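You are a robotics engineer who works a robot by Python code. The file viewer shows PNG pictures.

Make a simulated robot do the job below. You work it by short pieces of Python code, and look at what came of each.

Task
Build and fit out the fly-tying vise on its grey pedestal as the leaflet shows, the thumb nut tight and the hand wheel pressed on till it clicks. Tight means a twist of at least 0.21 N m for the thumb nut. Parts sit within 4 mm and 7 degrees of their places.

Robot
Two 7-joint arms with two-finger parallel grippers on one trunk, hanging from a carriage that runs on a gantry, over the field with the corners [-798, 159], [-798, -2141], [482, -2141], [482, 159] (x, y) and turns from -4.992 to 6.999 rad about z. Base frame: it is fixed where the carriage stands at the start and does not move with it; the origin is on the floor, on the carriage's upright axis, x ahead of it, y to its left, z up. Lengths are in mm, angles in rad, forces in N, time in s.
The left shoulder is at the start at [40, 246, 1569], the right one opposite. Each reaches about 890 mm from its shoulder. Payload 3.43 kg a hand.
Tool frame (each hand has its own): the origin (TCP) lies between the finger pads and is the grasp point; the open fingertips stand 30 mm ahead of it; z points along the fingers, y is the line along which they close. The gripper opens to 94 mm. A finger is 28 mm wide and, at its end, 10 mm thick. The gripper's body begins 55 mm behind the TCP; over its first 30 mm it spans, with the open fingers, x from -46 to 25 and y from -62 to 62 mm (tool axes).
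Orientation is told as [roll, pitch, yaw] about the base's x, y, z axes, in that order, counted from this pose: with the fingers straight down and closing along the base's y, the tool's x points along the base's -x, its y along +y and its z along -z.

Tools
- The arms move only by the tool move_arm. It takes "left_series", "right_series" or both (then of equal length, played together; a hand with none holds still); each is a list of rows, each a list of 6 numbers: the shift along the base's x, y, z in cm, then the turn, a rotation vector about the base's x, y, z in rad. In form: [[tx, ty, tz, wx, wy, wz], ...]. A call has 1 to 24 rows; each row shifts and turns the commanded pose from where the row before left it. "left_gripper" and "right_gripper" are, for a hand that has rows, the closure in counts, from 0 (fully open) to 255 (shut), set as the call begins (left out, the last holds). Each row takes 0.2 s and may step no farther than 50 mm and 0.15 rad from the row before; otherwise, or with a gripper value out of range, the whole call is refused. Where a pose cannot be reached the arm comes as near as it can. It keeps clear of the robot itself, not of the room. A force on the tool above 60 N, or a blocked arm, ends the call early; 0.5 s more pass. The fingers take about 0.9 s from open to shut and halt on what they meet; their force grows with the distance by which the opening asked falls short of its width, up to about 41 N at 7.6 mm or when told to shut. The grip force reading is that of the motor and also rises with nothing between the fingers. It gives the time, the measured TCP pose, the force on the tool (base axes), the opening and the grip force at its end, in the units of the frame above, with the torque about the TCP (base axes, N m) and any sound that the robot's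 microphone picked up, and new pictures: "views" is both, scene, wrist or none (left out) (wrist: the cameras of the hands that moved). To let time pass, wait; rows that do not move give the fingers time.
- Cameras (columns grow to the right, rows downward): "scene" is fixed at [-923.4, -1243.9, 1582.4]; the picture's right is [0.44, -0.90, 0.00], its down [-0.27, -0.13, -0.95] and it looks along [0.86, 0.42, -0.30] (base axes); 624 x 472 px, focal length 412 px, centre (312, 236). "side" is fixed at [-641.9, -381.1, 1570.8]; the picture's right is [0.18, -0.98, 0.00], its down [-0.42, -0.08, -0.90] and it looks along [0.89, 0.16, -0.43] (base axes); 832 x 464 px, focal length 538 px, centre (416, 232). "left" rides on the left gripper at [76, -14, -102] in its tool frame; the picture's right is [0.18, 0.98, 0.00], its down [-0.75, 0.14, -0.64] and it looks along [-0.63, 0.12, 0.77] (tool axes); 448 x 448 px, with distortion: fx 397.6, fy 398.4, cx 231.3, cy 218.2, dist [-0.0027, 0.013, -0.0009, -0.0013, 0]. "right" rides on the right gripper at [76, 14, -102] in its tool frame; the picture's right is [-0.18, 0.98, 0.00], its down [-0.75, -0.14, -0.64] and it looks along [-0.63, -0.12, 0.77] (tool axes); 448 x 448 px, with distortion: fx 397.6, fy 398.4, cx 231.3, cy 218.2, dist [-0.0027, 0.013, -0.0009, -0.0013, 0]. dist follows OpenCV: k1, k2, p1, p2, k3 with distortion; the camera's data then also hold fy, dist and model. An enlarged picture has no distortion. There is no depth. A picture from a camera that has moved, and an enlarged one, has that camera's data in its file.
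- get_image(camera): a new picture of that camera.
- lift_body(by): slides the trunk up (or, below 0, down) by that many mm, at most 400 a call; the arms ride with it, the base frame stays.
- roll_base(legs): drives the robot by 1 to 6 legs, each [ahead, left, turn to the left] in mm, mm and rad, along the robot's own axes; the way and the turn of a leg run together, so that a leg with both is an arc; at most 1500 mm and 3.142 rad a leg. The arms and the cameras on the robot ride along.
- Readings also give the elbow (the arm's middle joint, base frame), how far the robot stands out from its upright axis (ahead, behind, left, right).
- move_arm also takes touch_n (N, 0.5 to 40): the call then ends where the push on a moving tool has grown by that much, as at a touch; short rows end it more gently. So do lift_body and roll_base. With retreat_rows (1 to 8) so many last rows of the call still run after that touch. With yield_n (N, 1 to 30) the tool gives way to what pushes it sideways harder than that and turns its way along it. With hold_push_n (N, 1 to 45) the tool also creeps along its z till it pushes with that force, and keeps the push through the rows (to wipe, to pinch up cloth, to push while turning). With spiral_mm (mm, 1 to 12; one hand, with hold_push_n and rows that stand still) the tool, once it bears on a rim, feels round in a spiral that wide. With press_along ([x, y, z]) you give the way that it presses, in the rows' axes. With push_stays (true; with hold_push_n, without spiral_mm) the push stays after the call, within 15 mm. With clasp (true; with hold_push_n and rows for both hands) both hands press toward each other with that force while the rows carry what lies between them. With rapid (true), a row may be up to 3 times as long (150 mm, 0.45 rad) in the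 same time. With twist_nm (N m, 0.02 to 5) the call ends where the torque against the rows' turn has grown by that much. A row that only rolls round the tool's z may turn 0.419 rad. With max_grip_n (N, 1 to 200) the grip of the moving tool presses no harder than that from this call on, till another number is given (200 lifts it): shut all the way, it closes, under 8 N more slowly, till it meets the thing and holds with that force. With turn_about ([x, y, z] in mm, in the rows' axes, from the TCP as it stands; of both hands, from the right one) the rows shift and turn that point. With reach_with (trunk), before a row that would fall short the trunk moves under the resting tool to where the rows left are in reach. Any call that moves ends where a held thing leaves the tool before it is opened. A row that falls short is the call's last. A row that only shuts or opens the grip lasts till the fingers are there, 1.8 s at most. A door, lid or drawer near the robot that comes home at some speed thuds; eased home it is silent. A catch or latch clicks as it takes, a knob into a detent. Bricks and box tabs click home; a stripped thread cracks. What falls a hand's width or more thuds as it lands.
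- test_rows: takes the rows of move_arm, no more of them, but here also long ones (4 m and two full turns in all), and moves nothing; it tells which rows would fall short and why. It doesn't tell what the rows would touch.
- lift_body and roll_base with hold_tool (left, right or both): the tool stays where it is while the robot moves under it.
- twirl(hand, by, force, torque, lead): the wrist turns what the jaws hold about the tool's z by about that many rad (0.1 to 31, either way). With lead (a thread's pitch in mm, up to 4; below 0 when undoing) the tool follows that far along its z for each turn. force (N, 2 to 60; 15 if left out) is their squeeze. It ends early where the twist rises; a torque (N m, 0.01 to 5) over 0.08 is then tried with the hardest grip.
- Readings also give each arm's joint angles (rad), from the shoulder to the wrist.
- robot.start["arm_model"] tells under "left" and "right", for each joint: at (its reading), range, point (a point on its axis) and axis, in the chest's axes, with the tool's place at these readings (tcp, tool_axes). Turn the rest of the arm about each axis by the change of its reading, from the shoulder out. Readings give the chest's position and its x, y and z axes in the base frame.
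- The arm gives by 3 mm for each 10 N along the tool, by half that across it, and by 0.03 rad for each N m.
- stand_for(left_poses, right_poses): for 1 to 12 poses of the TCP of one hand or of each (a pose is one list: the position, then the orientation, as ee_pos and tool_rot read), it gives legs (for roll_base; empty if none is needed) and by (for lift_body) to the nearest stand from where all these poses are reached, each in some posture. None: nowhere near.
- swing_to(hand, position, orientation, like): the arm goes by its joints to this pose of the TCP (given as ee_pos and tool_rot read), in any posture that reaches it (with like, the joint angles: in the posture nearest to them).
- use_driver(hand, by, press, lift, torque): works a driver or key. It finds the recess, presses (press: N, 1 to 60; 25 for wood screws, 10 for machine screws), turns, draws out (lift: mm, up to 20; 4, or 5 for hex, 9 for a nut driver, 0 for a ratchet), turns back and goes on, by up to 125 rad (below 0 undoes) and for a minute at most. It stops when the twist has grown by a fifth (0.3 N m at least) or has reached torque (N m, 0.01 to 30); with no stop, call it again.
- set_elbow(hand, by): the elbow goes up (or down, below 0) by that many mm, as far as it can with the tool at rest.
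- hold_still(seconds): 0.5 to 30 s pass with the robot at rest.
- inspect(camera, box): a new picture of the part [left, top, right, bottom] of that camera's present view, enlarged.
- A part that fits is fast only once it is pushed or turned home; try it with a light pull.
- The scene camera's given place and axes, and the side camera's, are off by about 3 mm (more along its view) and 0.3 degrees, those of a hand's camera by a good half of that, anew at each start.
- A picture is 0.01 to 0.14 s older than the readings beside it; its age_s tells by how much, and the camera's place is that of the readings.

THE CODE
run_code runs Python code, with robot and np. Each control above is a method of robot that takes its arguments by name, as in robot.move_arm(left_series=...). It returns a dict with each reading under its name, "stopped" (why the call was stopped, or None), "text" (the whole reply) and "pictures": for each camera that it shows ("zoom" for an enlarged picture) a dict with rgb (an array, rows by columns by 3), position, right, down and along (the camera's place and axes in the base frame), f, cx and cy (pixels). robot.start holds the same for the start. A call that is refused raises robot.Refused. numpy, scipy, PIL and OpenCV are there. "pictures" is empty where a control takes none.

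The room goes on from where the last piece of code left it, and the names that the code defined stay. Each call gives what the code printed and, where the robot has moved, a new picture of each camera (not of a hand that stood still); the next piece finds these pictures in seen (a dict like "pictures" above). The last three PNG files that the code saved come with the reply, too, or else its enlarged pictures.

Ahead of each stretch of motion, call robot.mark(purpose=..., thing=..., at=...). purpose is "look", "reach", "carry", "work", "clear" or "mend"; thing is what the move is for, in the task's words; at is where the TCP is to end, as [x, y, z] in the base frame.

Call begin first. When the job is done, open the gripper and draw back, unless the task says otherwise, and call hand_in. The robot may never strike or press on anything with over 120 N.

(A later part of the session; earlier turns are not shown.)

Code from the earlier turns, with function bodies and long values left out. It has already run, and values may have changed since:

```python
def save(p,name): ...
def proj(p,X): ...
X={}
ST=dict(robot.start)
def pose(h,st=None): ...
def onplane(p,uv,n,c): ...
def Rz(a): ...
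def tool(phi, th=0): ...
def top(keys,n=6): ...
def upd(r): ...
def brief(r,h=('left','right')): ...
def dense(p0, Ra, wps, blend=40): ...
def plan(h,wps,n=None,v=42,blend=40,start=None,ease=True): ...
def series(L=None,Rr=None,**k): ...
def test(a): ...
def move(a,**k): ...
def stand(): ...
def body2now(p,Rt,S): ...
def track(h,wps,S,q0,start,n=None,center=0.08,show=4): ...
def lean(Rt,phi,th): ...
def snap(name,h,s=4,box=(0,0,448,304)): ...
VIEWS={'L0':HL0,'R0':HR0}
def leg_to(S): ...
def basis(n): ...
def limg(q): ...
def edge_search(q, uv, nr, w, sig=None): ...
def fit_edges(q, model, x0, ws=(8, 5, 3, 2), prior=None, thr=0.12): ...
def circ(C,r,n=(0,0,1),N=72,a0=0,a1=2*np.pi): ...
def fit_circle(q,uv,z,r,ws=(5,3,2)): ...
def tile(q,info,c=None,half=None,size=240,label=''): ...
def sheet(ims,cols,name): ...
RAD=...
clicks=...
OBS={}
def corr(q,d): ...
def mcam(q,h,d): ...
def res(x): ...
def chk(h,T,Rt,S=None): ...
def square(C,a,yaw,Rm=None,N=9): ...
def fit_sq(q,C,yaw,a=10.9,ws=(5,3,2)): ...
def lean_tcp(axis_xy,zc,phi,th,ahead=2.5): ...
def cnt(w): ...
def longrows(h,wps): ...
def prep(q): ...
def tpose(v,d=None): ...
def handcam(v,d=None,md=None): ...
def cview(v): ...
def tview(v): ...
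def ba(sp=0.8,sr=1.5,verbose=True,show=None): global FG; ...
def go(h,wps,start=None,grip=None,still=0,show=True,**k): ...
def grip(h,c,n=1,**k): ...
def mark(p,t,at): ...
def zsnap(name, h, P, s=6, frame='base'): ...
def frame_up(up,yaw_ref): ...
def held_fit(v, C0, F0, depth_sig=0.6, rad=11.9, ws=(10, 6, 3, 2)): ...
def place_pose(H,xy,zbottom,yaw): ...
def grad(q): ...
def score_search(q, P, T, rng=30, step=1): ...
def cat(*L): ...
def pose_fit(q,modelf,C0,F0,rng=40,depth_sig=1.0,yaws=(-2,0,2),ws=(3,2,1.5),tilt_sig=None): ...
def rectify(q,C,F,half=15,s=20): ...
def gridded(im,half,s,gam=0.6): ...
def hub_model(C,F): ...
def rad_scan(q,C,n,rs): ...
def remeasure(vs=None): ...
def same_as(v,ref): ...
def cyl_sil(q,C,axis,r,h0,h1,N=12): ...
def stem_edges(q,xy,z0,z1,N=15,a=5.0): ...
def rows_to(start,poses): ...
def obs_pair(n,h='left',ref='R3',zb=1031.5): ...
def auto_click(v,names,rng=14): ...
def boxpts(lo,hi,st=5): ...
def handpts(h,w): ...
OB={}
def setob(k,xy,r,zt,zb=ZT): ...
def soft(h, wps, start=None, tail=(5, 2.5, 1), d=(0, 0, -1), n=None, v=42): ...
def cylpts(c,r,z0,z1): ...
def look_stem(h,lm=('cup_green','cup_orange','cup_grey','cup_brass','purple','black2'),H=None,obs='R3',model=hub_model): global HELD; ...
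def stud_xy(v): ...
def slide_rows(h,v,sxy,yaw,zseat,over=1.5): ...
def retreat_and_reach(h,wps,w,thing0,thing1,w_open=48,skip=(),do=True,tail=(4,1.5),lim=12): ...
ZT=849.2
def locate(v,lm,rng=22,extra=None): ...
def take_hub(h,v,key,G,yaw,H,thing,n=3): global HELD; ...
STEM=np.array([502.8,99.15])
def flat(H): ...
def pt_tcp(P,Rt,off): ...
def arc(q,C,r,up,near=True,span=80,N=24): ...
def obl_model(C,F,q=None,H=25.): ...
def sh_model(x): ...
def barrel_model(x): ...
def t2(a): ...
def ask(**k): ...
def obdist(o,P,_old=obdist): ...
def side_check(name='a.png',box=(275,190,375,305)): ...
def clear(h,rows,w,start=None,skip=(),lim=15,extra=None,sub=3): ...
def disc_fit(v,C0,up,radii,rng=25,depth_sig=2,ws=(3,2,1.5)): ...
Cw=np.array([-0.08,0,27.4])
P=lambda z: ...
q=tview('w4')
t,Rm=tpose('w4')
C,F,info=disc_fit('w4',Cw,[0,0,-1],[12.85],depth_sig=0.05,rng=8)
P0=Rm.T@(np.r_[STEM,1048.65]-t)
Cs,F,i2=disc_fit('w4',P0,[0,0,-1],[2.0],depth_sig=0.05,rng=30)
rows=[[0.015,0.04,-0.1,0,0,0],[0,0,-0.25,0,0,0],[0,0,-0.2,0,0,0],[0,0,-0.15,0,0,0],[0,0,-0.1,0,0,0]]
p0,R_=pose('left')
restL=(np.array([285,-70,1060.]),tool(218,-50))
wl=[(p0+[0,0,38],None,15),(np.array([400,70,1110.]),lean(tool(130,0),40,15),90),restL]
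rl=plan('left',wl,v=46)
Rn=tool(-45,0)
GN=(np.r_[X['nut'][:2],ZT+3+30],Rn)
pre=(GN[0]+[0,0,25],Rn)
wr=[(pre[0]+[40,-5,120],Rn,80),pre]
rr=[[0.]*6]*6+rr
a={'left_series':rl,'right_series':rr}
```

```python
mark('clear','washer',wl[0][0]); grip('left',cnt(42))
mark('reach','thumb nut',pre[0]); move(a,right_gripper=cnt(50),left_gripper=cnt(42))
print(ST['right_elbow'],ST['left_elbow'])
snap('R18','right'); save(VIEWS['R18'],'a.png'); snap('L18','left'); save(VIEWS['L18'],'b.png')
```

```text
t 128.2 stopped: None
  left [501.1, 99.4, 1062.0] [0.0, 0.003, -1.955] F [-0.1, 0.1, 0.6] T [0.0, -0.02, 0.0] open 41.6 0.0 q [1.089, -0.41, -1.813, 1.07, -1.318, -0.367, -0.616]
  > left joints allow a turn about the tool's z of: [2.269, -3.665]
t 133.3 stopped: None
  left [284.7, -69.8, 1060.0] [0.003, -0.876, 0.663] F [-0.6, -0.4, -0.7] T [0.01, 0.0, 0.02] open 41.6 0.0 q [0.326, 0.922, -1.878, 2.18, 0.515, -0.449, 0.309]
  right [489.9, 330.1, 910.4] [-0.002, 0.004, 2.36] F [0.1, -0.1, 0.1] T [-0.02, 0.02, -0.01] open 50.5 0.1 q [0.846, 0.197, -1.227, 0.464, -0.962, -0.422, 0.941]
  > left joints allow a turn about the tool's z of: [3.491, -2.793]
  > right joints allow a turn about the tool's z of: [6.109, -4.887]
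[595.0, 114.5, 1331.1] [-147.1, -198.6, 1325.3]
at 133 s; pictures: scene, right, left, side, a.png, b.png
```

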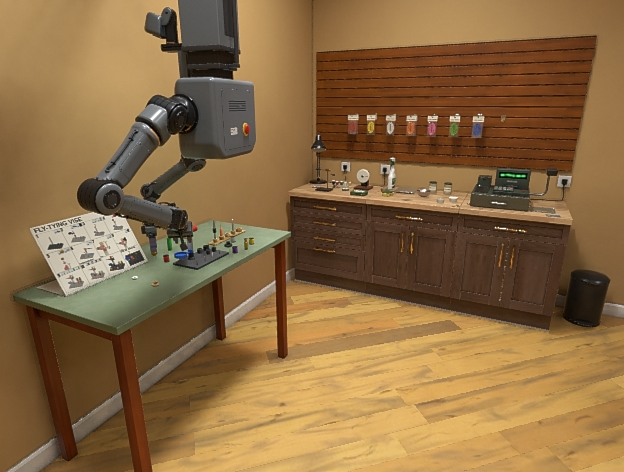

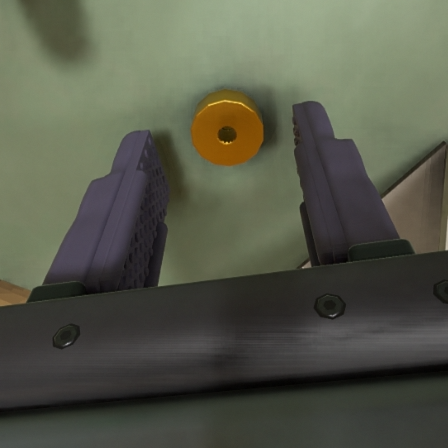

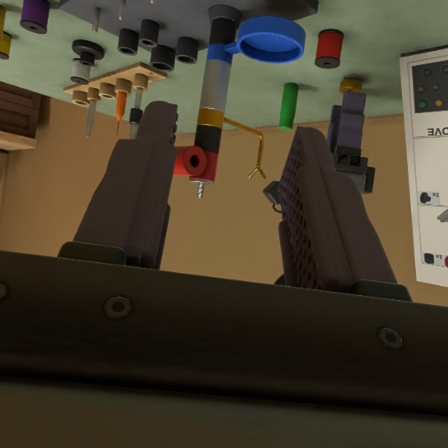

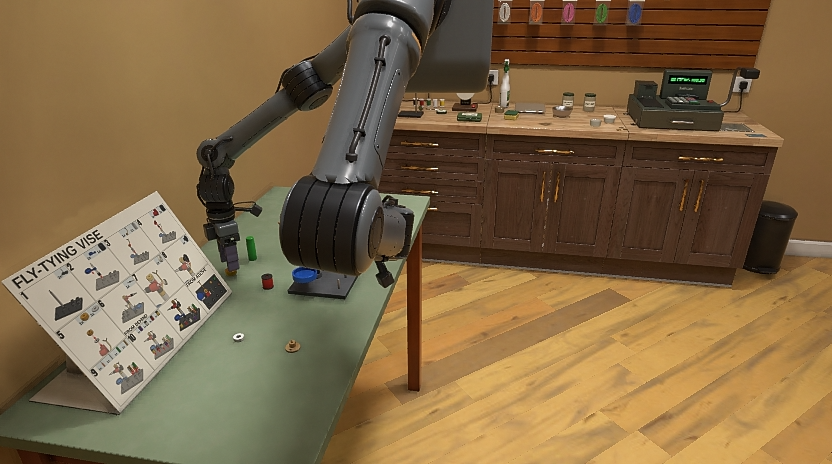

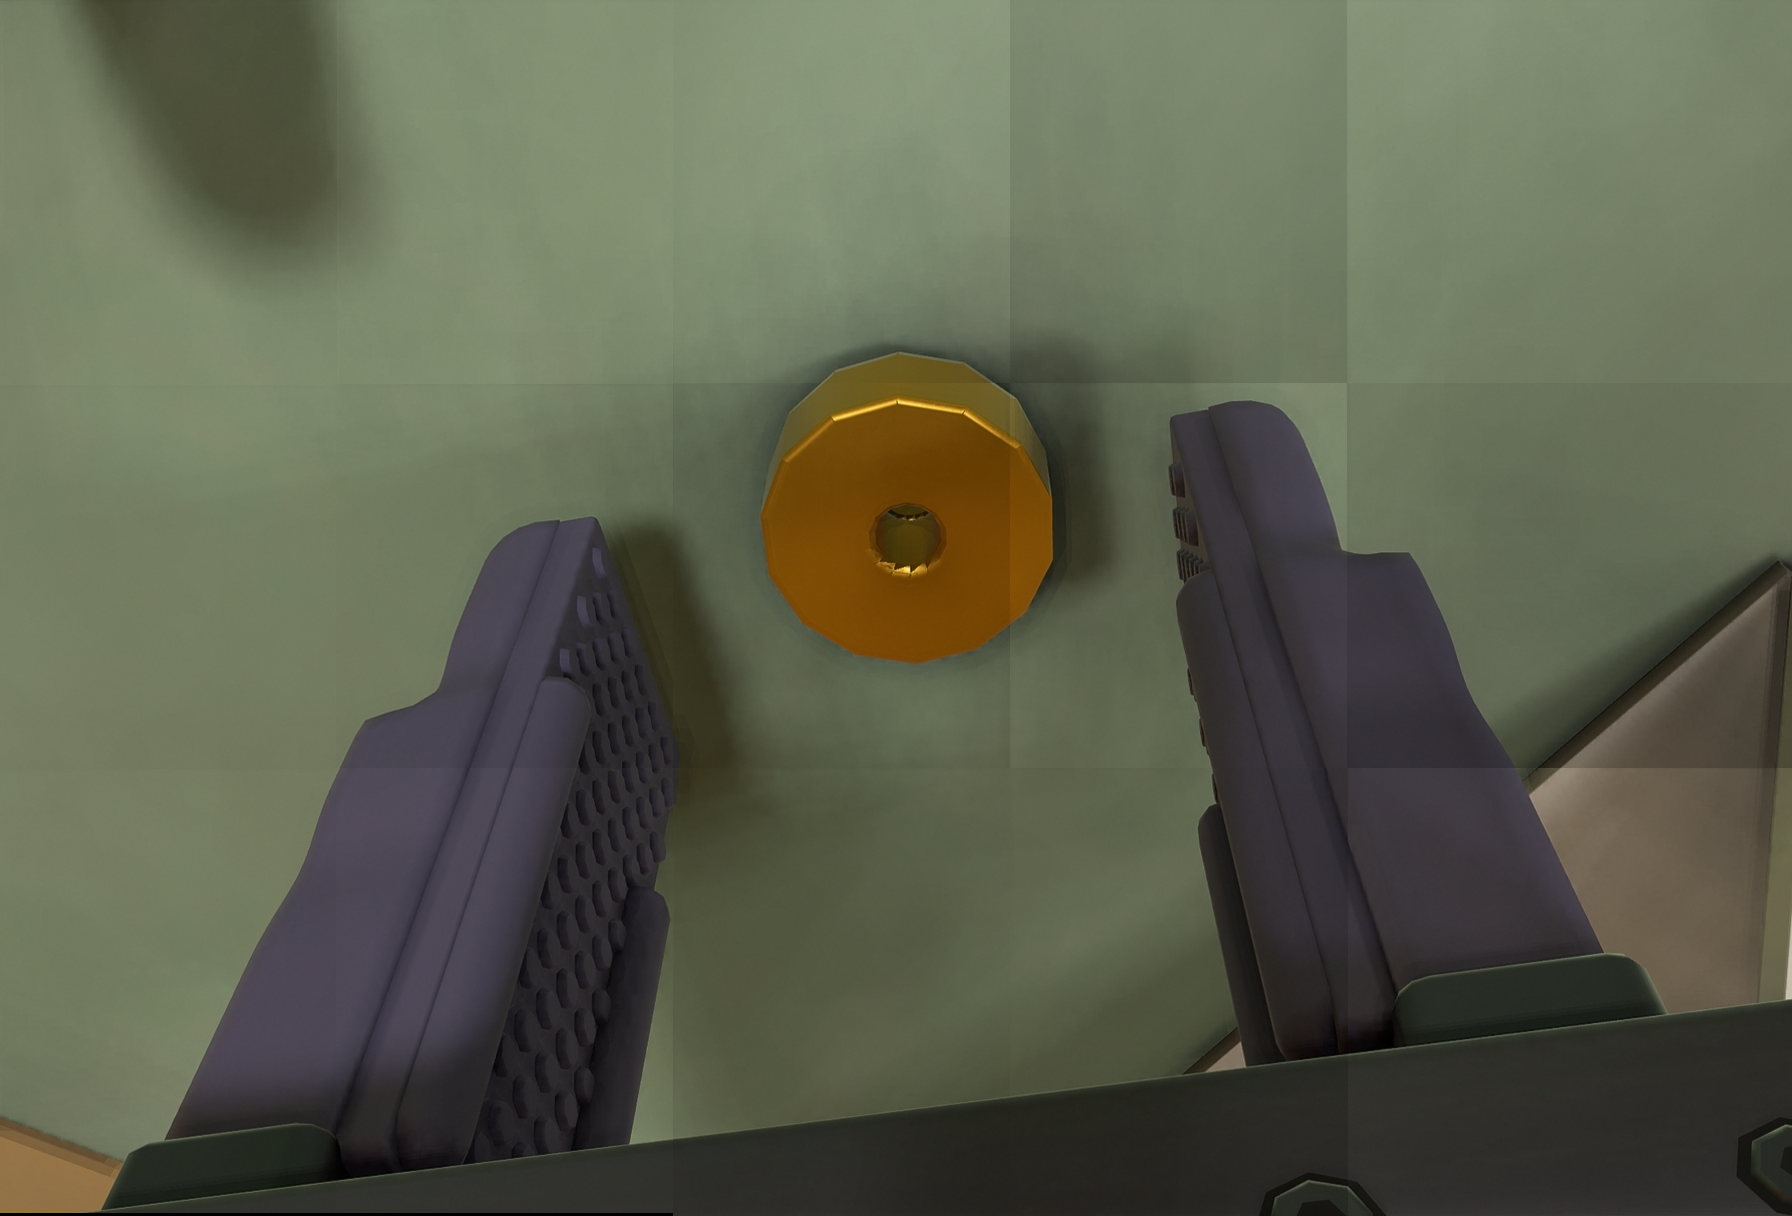

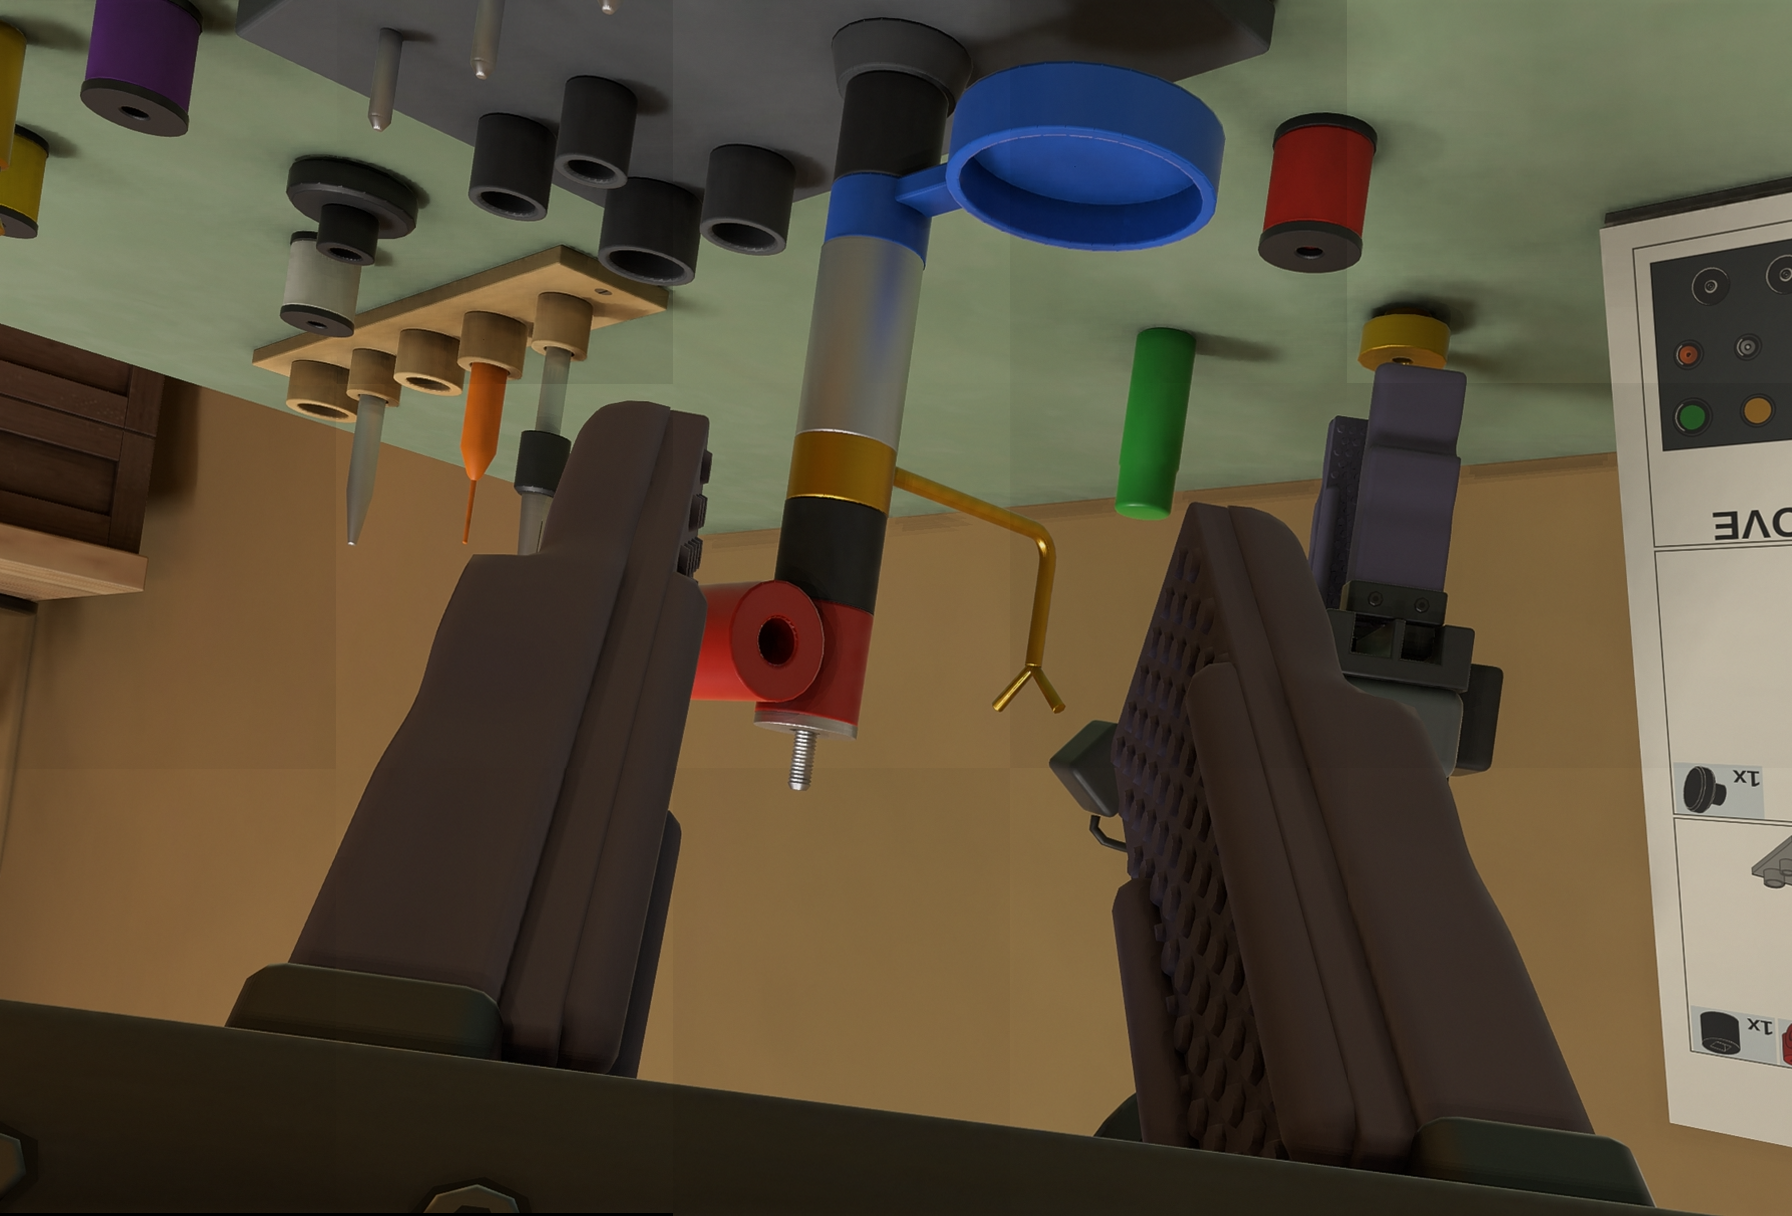

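```python
RAD['nut']=14.8
auto_click('L18',['cup_grey','cup_orange','cup_green','cup_brass','redspool','purple','white','wheel'],14)
clicks['L18'].update(pin2=(609,12),pin3=(481,78),pin4=(378,129),stemtop=(799,789),greytip=(351,544),orangetip=(466,543),green=(1143,510),c_nl=(1268,50),rack1=(558,350),rack3=(428,381),rack5=(320,409),c_fr=(238,36))
remeasure(['L18'])
locate('R18',['nut']); print(X['nut']); 
for k in('wheel','white','purple','orangetip','greytip','jawtip','green','rack1','stemtop'): print(k,X[k])
e_=proj(cview('L18'),np.array([X[k] for k in OBS['L18']]))-np.array(list(OBS['L18'].values())); print(dict(zip(OBS['L18'],np.round(np.linalg.norm(e_,axis=1),1))))
st=tpose('R18'); GN=(np.r_[X['nut'][:2],ZT+4+30],Rn)
rows=soft('right',[GN],start=st,n=2,tail=(4,1.5)); o=t2({'right_series':rows}); print(o); clear('right',rows,50,start=st)
```

```text
mounts [-1.07  0.06  1.21  1.19 -2.76 -0.86] [-0.33  1.84  0.12  0.35 -1.14 -1.31] [13.83  0.85 29.9 ]
R18 [ 0.19  0.55  0.17  0.08 -0.03 -0.  ] rms 0.03 {}
landmarks ['nut'] tool [490.43 329.86 909.82]
[489.97 330.72 865.2 ]
wheel [762.38  74.46 875.77]
white [837.6   98.11 881.45]
purple [697.75 -17.31 881.3 ]
orangetip [825.48 167.79 953.26]
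greytip [936.86 168.13 947.79]
jawtip [771.4  168.07 982.46]
green [581.62 314.33 916.32]
rack1 [771.15 168.06 877.24]
stemtop [ 502.6    98.94 1048.96]
{'cup_grey': np.float64(0.4), 'cup_orange': np.float64(0.3), 'cup_green': np.float64(0.4), 'cup_brass': np.float64(0.8), 'redspool': np.float64(0.2), 'purple': np.float64(0.2), 'white': np.float64(0.4), 'wheel': np.float64(0.3), 'pin2': np.float64(1.6), 'pin3': np.float64(0.8), 'pin4': np.float64(0.5), 'stemtop': np.float64(0.6), 'greytip': np.float64(0.2), 'orangetip': np.float64(1.5), 'green': np.float64(0.5), 'c_nl': np.float64(1.0), 'rack1': np.float64(1.3), 'rack3': np.float64(1.4), 'rack5': np.float64(0.8), 'c_fr': np.float64(2.9)}
OK
close: {('finger', 'nut'): (9.8, 2), ('finger', 'table'): (3.2, 4), ('body', 'leaflet'): (14.0, 4)}
at 133 s; pictures: scene, side
```

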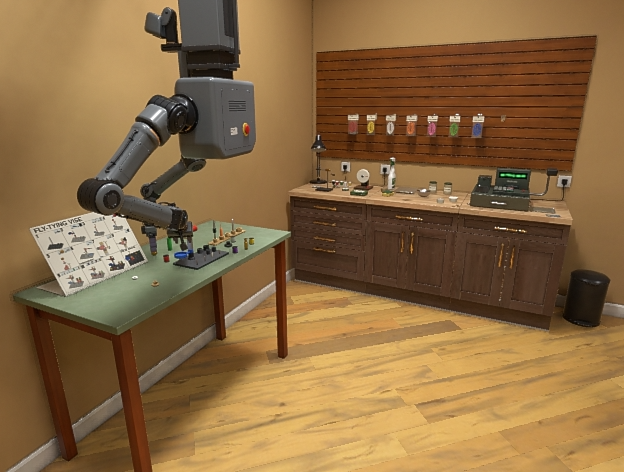

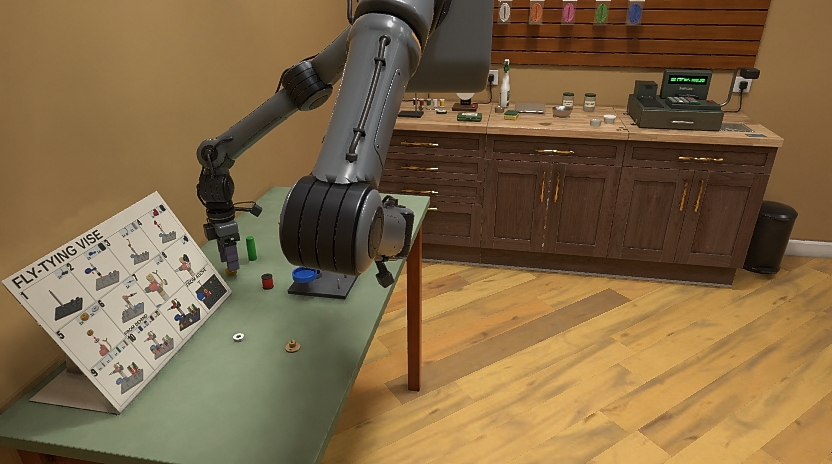

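```python
mark('reach','thumb nut',GN[0]); move({'right_series':rows})
zsnap('n1','right',X['nut'],4); t,Rm=tpose('n1'); C0=Rm.T@(X['nut']-t)
def poly(C,F,r,n=14,N=4):
    P=[];T=[]
    for k in range(n):
        a=r*(np.cos(2*np.pi*k/n)*F[:,0]+np.sin(2*np.pi*k/n)*F[:,1]); b=r*(np.cos(2*np.pi*(k+1)/n)*F[:,0]+np.sin(2*np.pi*(k+1)/n)*F[:,1])
        for u in np.linspace(0.2,0.8,N): P.append(C+a+(b-a)*u); T.append((b-a)/np.linalg.norm(b-a))
    return np.array(P),np.array(T)
def nut_fit(v,C0,depth_sig=1.0):
    return pose_fit(tview(v),lambda C,F:cat(poly(C,F,15.0),circ(C,3.9,F[:,2],24)),np.array(C0,float),frame_up([0,0,-1],[1,0,0]),rng=20,depth_sig=depth_sig,yaws=np.arange(-12,13,3),ws=(3,2,1.5))
C,F,info=nut_fit('n1',C0); print(C0,C,info['inl']); sheet([tile(VIEWS['n1'],info,size=600)],1,'a.png')
```

```text
t 134.5 stopped: None
  right [489.6, 330.8, 882.1] [0.004, -0.007, 2.352] F [-0.3, 0.0, 0.5] T [0.0, 0.03, -0.01] open 50.5 0.1 q [0.813, 0.059, -0.843, 0.138, -0.745, -0.567, 0.466]
  > right joints allow a turn about the tool's z of: [2.618, -3.491]
[ 0.23 -0.94 17.03] [-0.4  -0.04 17.15] 0.775
at 134 s; pictures: scene, right, side, a.png
```

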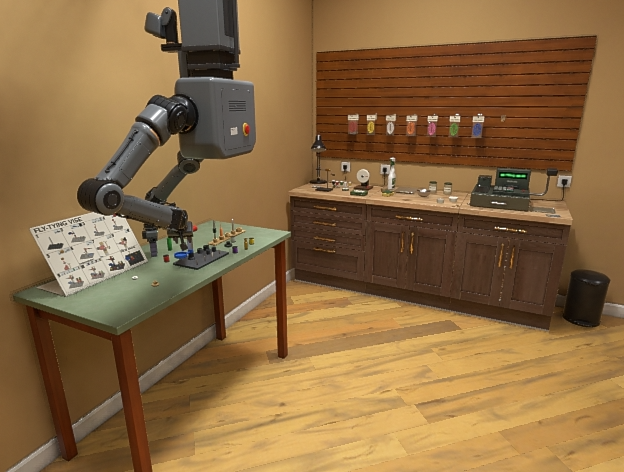

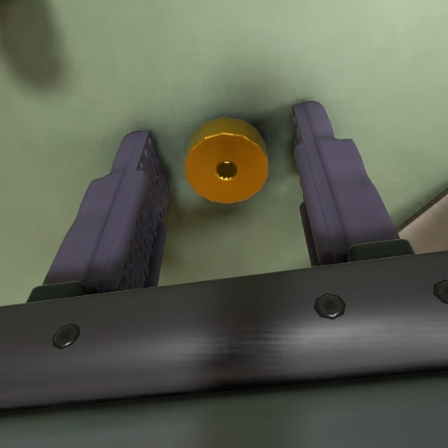

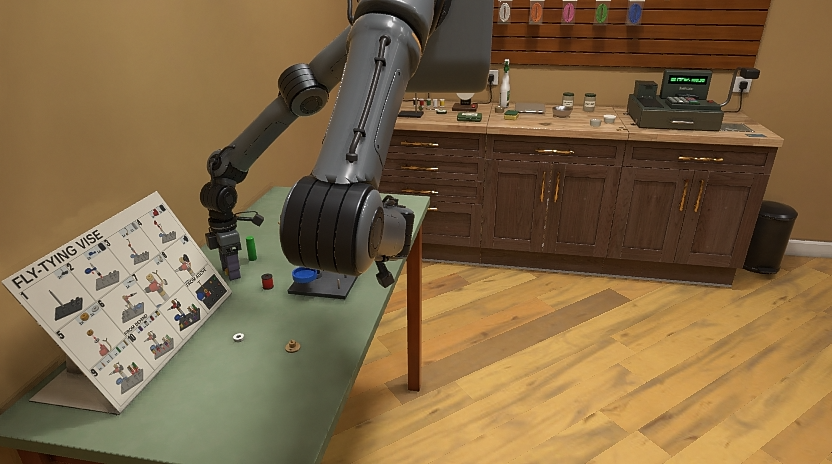

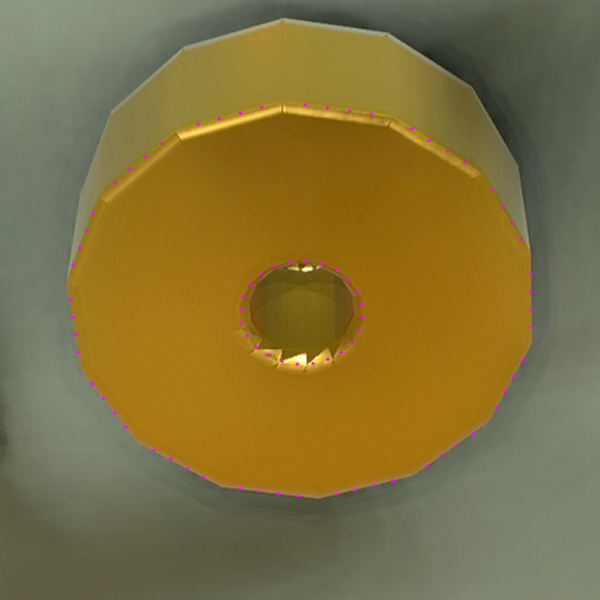

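```python
grip('right',255); zsnap('n2','right',C,4,'tool'); C,F,info=nut_fit('n2',C,0.3); print(C,info['inl']); CNUT=C.copy(); OB.pop('nut')
st=tpose('n2'); extra=cylpts((0,0),15,17,33)
for ph in(-45,0,45,90):
    Rs=tool(ph,0); hi=(np.r_[STEM,1052.5+16]-Rs@CNUT,Rs)
    wps=[(st[0]+[8,-25,120],None,70),(hi[0]+[5,55,22],hi[1],30),hi]
    rows=soft('right',wps,start=st,tail=(3,1.2),v=40)
    L=longrows('right',wps+[(hi[0]-[0,0,6],None)]); o=t2(L)
    ok=0
    for k in range(1,14):
        L2={'right_series':L['right_series']+[[0,0,0,0,0,-0.4]]*k}
        if t2(L2)!='OK': break
        ok=k
    print(ph,len(rows),t2({'right_series':rows}),o,'clockwise range',ok*0.4)
```

```text
t 135.6 stopped: None
  right [489.5, 330.7, 881.9] [0.004, -0.007, 2.352] F [0.6, 0.0, -0.2] T [0.04, 0.01, 0.02] open 28.9 41.6 q [0.813, 0.059, -0.843, 0.14, -0.745, -0.567, 0.466]
  > right joints allow a turn about the tool's z of: [2.618, -3.491]
[-0.76 -0.28 17.59] 0.6875
-45 13 OK OK clockwise range 0.8
0 14 OK OK clockwise range 1.6
45 21 OK OK clockwise range 2.4000000000000004
Traceback (most recent call last):
  File "code84", line 14, in <module>
    print(ph,len(rows),t2({'right_series':rows}),o,'clockwise range',ok*0.4)
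                       ~~^^^^^^^^^^^^^^^^^^^^^^^
  File "code69", line 3, in t2
    r=robot.test_rows(**a); t=r['text']; return 'OK' if 'every row' in t else t[t.find('row'):][:150]
Refused: the rows must be a list of 1 to 24 entries
at 136 s; pictures: scene, right, side, 652_zoom.png
```

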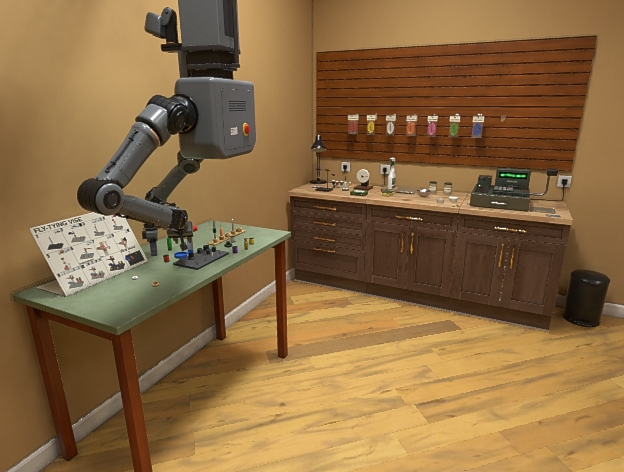

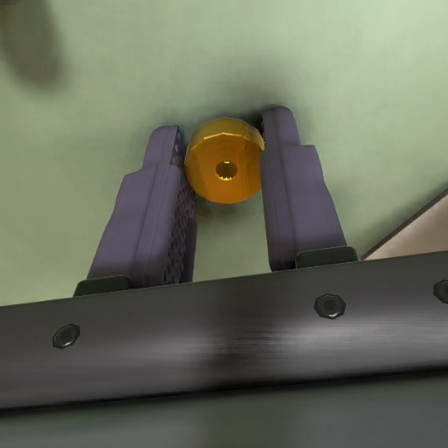

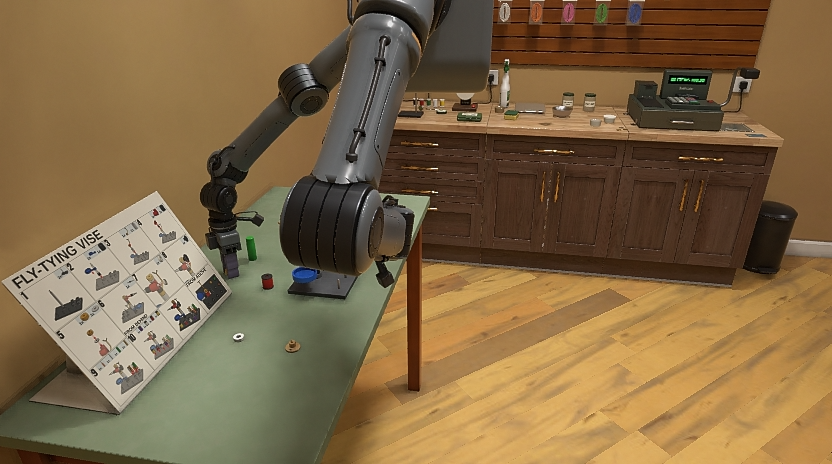

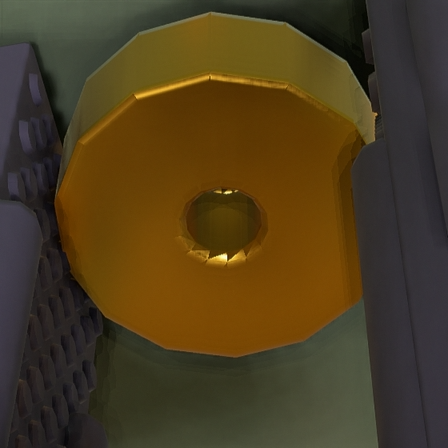

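```python
CNUT=np.array([-0.55,-0.1,17.35])
for ph in(90,110):
    Rs=tool(ph,0); hi=(np.r_[STEM,1052.5+16]-Rs@CNUT,Rs)
    wps=[(st[0]+[10,-22,110],tool(-30,0),60),(hi[0]+[5,45,22],tool(ph-12,0),30),hi]
    rows=soft('right',wps,start=st,tail=(3,1.2),n=22)
    L=longrows('right',wps+[(hi[0]-[0,0,6],None)]); o=t2(L)
    ok=0
    for k in range(4,14):
        L2={'right_series':L['right_series']+[[0,0,0,0,0,-0.4]]*k}
        if t2(L2)!='OK': print(t2(L2)); break
        ok=k
    print(ph,len(rows),t2({'right_series':rows}),o,'clockwise range',ok*0.4); clear('right',rows,29,start=st,extra=extra,lim=25)
```

```text
row 13 (row 13: joint 5, 7 at its end (1 is at the shoulder); short by 2.0 mm and 0.332 rad; another posture of the arm reaches the last pose; with re
90 24 OK OK clockwise range 3.2
close: {('finger', 'table'): (8.2, 1), ('body', 'leaflet'): (18.2, 1), ('held', 'table'): (5.3, 1), ('finger', 'fork'): (8.3, 12), ('held', 'fork'): (13.4, 13), ('held', 'stem'): (11.8, 22), ('finger', 'stem'): (13.3, 24), ('held', 'stack'): (18.9, 24), ('finger', 'stack'): (21.9, 24), ('held', 'barrel'): (23.7, 24)}
row 14 (row 14: joint 5, 7 at its end (1 is at the shoulder); short by 1.0 mm and 0.401 rad; another posture of the arm reaches the last pose; with re
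110 24 OK OK clockwise range 3.6
close: {('finger', 'table'): (9.2, 1), ('body', 'leaflet'): (18.8, 1), ('held', 'table'): (6.2, 1), ('finger', 'fork'): (8.4, 12), ('held', 'fork'): (13.5, 13), ('held', 'stem'): (11.7, 22), ('finger', 'stem'): (13.3, 24), ('held', 'stack'): (18.9, 24), ('finger', 'stack'): (21.9, 24), ('held', 'barrel'): (23.7, 24)}
at 136 s; pictures: scene, side
```

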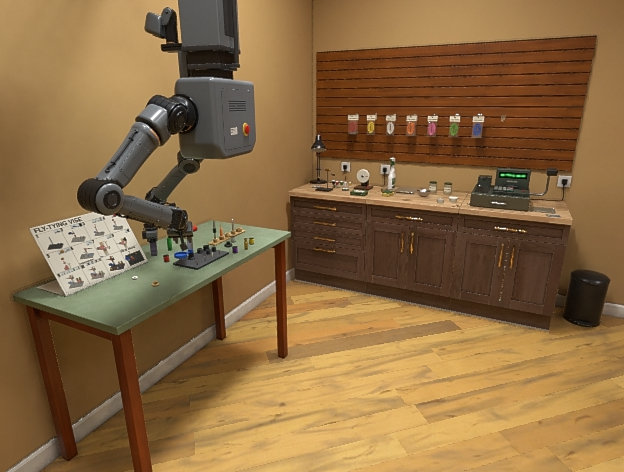

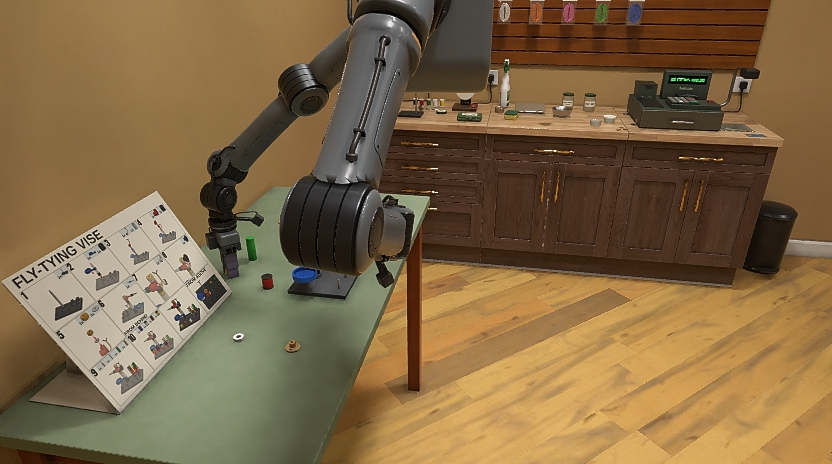

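```python
ph=110; Rs=tool(ph,0); hi=(np.r_[STEM,1052.5+16]-Rs@CNUT,Rs)
wps=[(st[0]+[10,-35,175],tool(-15,0),60),(hi[0]+[5,40,22],tool(ph-12,0),30),hi]
rows=soft('right',wps,start=st,tail=(3,1.2),n=22); o=t2({'right_series':rows}); m=clear('right',rows,29,start=st,extra=extra,lim=25); print(o,m)
assert o=='OK' and m>8
mark('carry','thumb nut',hi[0]); move({'right_series':rows})
snap('R19','right'); save(VIEWS['R19'],'a.png'); snap('R19z','right',6,(155,60,300,205)); zsnap('o19','left',[*STEM,1048],6); save(VIEWS['o19'],'b.png')
```

```text
close: {('finger', 'table'): (9.1, 1), ('body', 'leaflet'): (18.9, 1), ('held', 'table'): (6.1, 1), ('finger', 'stem'): (13.3, 24), ('held', 'stem'): (12.0, 22), ('held', 'stack'): (18.9, 24), ('finger', 'stack'): (21.9, 24), ('held', 'barrel'): (23.7, 24)}
OK 12.0
t 141.0 stopped: None
  right [503.6, 101.0, 1085.0] [-0.001, 0.003, -1.223] F [0.3, -0.5, -1.2] T [-0.02, 0.02, 0.0] open 28.9 40.8 q [1.187, 0.789, -1.841, 2.114, -1.222, -0.508, -0.497]
  > right joints allow a turn about the tool's z of: [3.491, -2.618]
at 141 s; pictures: scene, right, side, a.png, b.png
```

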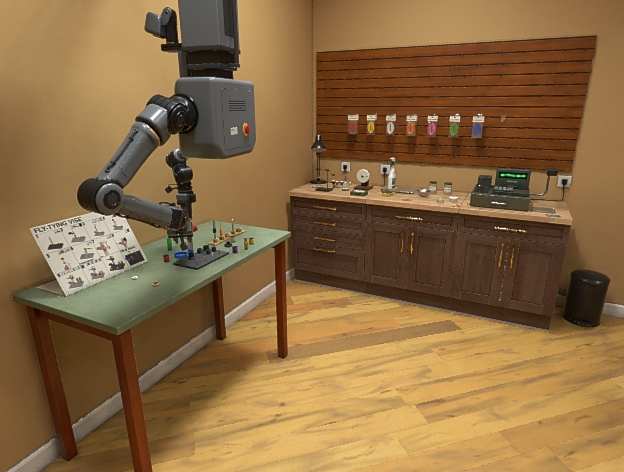

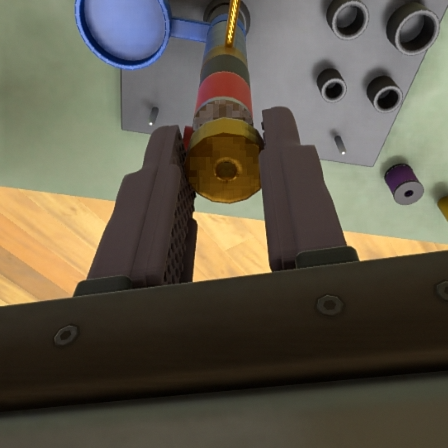

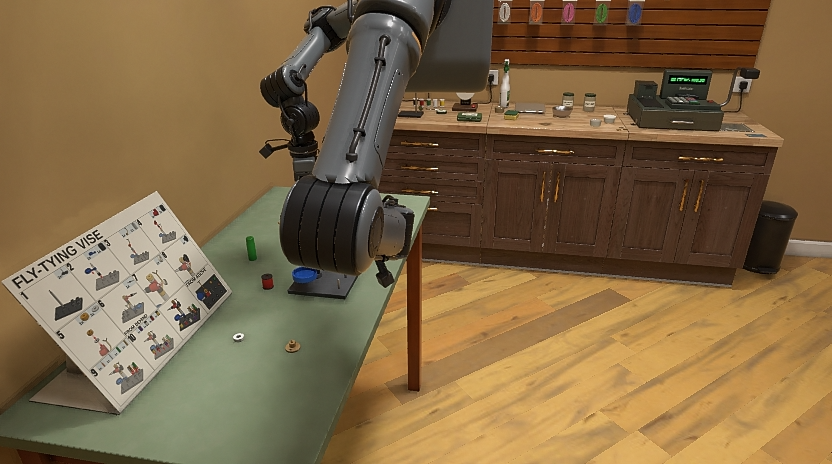

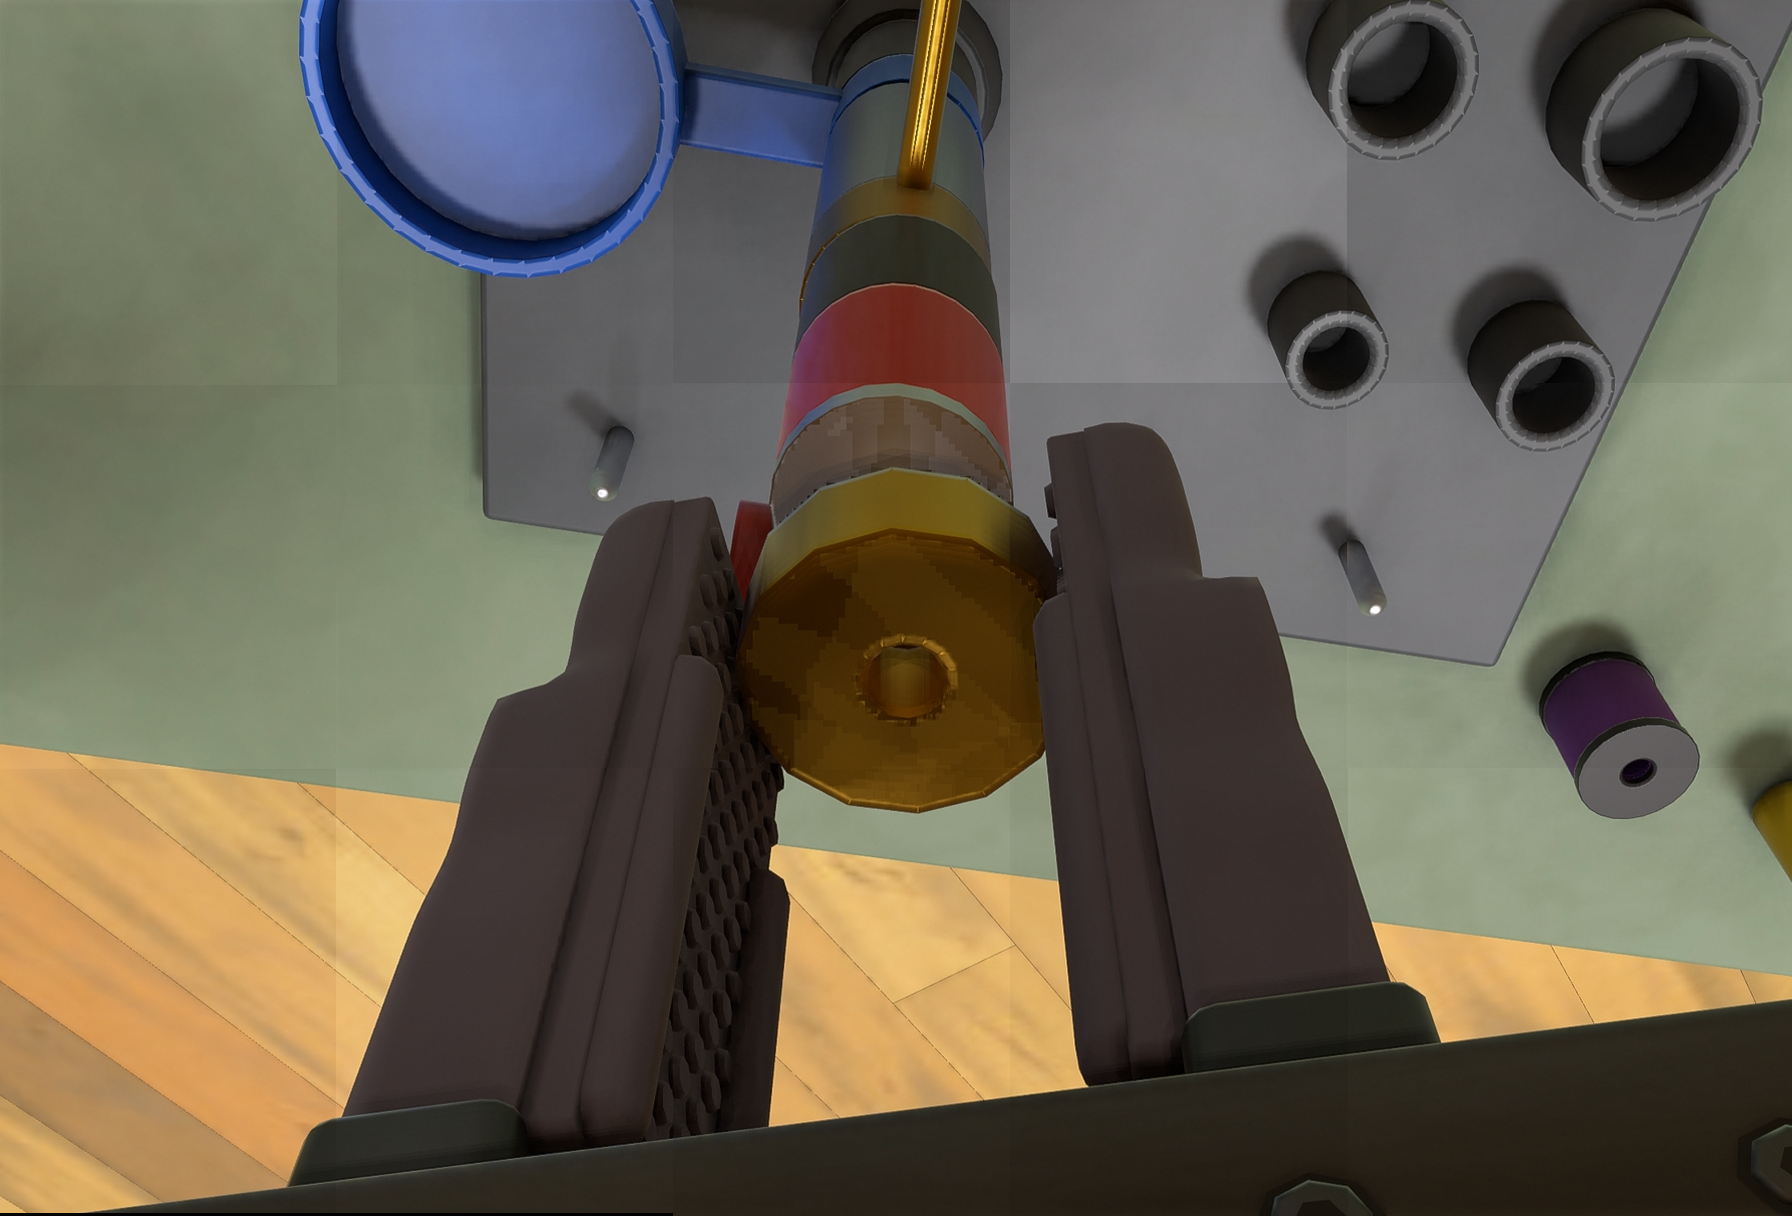

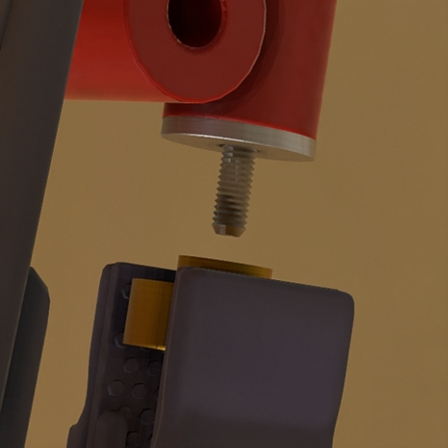

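```python
locate('R19',['cup_grey','cup_orange','cup_green','cup_brass','purple'],extra=dict(pin1=(602,493),pin4=(1375,609),c_nr=(484,517),c_fr=(1495,666)))
C,F,info=nut_fit('R19z',CNUT,0.5); t,Rm=tpose('R19'); top_=t+Rm@C; bot=top_+16*Rm[:,2]; print(C,info['inl'],'nut bottom',bot,'stud',X['stemtop'])
ql=same_as('o19','L18'); d=X['stemtop']-ql['position']; d[2]=0; d/=np.linalg.norm(d); e=np.array([-d[1],d[0],0]); print(e)
a_=onplane(ql,(228.5,235),d,d@X['stemtop']); b1=onplane(ql,(178.5,256),d,d@X['stemtop']); b2=onplane(ql,(272,269),d,d@X['stemtop']); print(a_,(b1+b2)/2,np.linalg.norm(b1-b2),'lateral',((b1+b2)/2-a_)@e,'predicted',(bot-X['stemtop'])@e)
q=same_as('R19z','R19'); x,i2=fit_edges(q,lambda x:cat(arc(q,np.r_[STEM+x[:2],1003.0],12.97,[0,0,1],True,60,20),arc(q,np.r_[STEM+x[:2],1031.0],12.9,[0,0,1],True,60,20)),[0,0],(8,5,3,2)); print('hub',STEM+x,i2['inl'])
sheet([tile(q,dict(mod=np.vstack([info['mod'],i2['mod']])),size=700),tile(ql,dict(mod=np.array([(228.5,235),(178.5,256),(272,269)])),size=700)],2,'a.png')
```

```text
mounts [-1.08  0.06  1.2   1.14 -2.78 -0.82] [-0.29  1.77  0.08 -0.   -1.31 -1.62] [13.83  0.85 29.88]
R19 [ 0.85  0.13  1.05  0.03 -0.69  1.4 ] rms 0.88 {}
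landmarks ['cup_grey', 'cup_orange', 'cup_green', 'cup_brass', 'purple', 'pin1', 'pin4', 'c_nr', 'c_fr'] tool [ 504.22  100.83 1086.29]
[-0.55 -0.15 17.19] 0.675 nut bottom [ 504.2   100.33 1053.1 ] stud [ 502.57   98.95 1048.94]
[-0.64  0.77  0.  ]
[ 502.19   99.41 1048.83] [ 502.11   99.5  1053.46] 15.74847360261614 lateral 0.11662004087452198 predicted 0.02242644456545954
hub [502.8   98.51] 0.625
at 141 s; pictures: a.png
```

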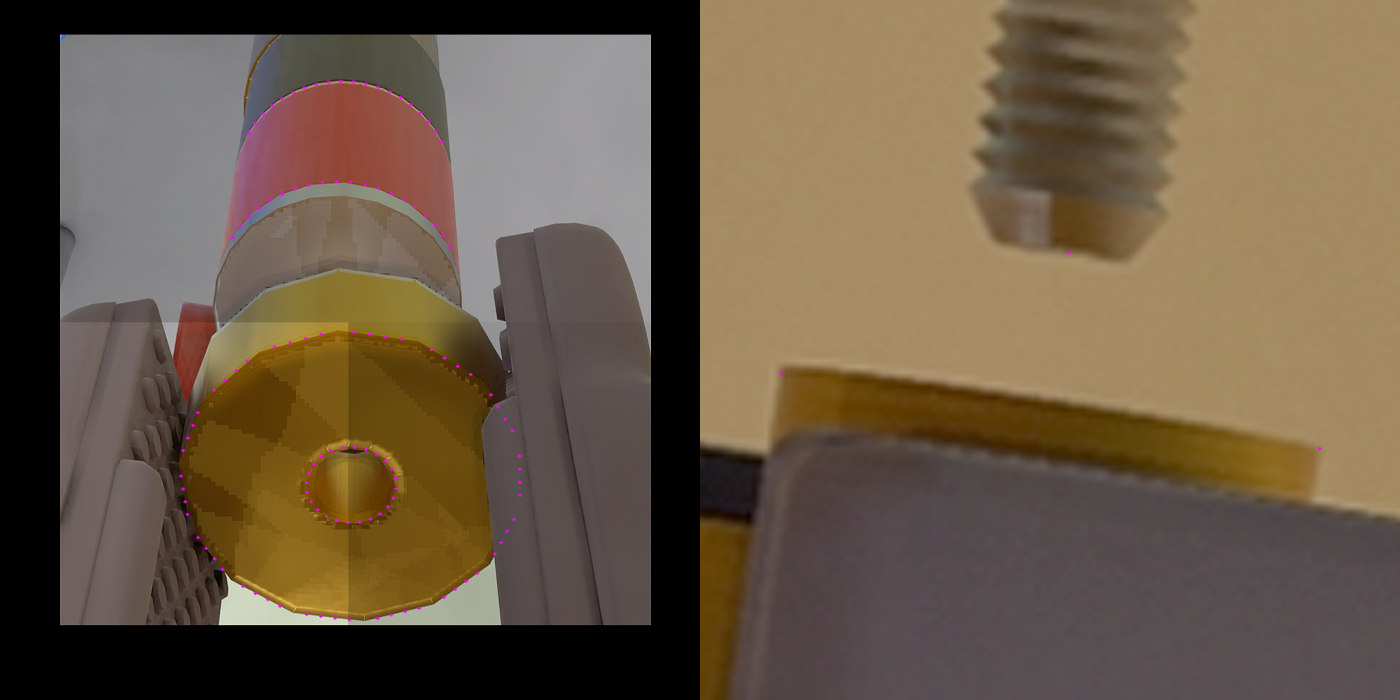

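```python
CNUT=C.copy(); st=tpose('R19'); sx=np.array([502.65,98.8]); Rs=tool(110,0)
P=lambda z:(np.r_[sx,z+16]-Rs@CNUT,Rs)
rows=rows_to(st,[P(z) for z in(1052,1050.5,1049,1047.5,1046,1044,1042,1040,1038,1036)]); o=t2({'right_series':rows}); print(o,rows[0]); assert o=='OK'
mark('carry','thumb nut',P(1046)[0]); r=move({'right_series':rows},touch_n=4)
zsnap('o20','left',[*STEM,1046],6); zsnap('n3','right',[0,0,22],4,'tool'); sheet([VIEWS['o20']['rgb'],VIEWS['n3']['rgb']],2,'a.png')
```

```text
OK [-0.16167259200088324, -0.1454669637359828, -0.10986518251181679, -0.002411494922781082, -0.0021398297931036264, 0.0005898096128996216]
t 143.5 stopped: stopped in row 10 (right hand): the force on the tool changed by as much as was asked; the commanded pose now lies on the row's line, as far along as the tool got
  right [501.5, 99.4, 1071.0] [-0.001, 0.004, -1.223] F [0.5, -0.4, 0.7] T [0.03, -0.05, -0.01] open 28.9 40.9 q [1.157, 0.777, -1.852, 2.079, -1.189, -0.532, -0.529]
  > right joints allow a turn about the tool's z of: [3.491, -2.618]
  > stopped in row 10 (right hand): the force on the tool changed by as much as was asked; the commanded pose now lies on the row's line, as far along as the tool got
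at 144 s; pictures: scene, right, side, a.png
```

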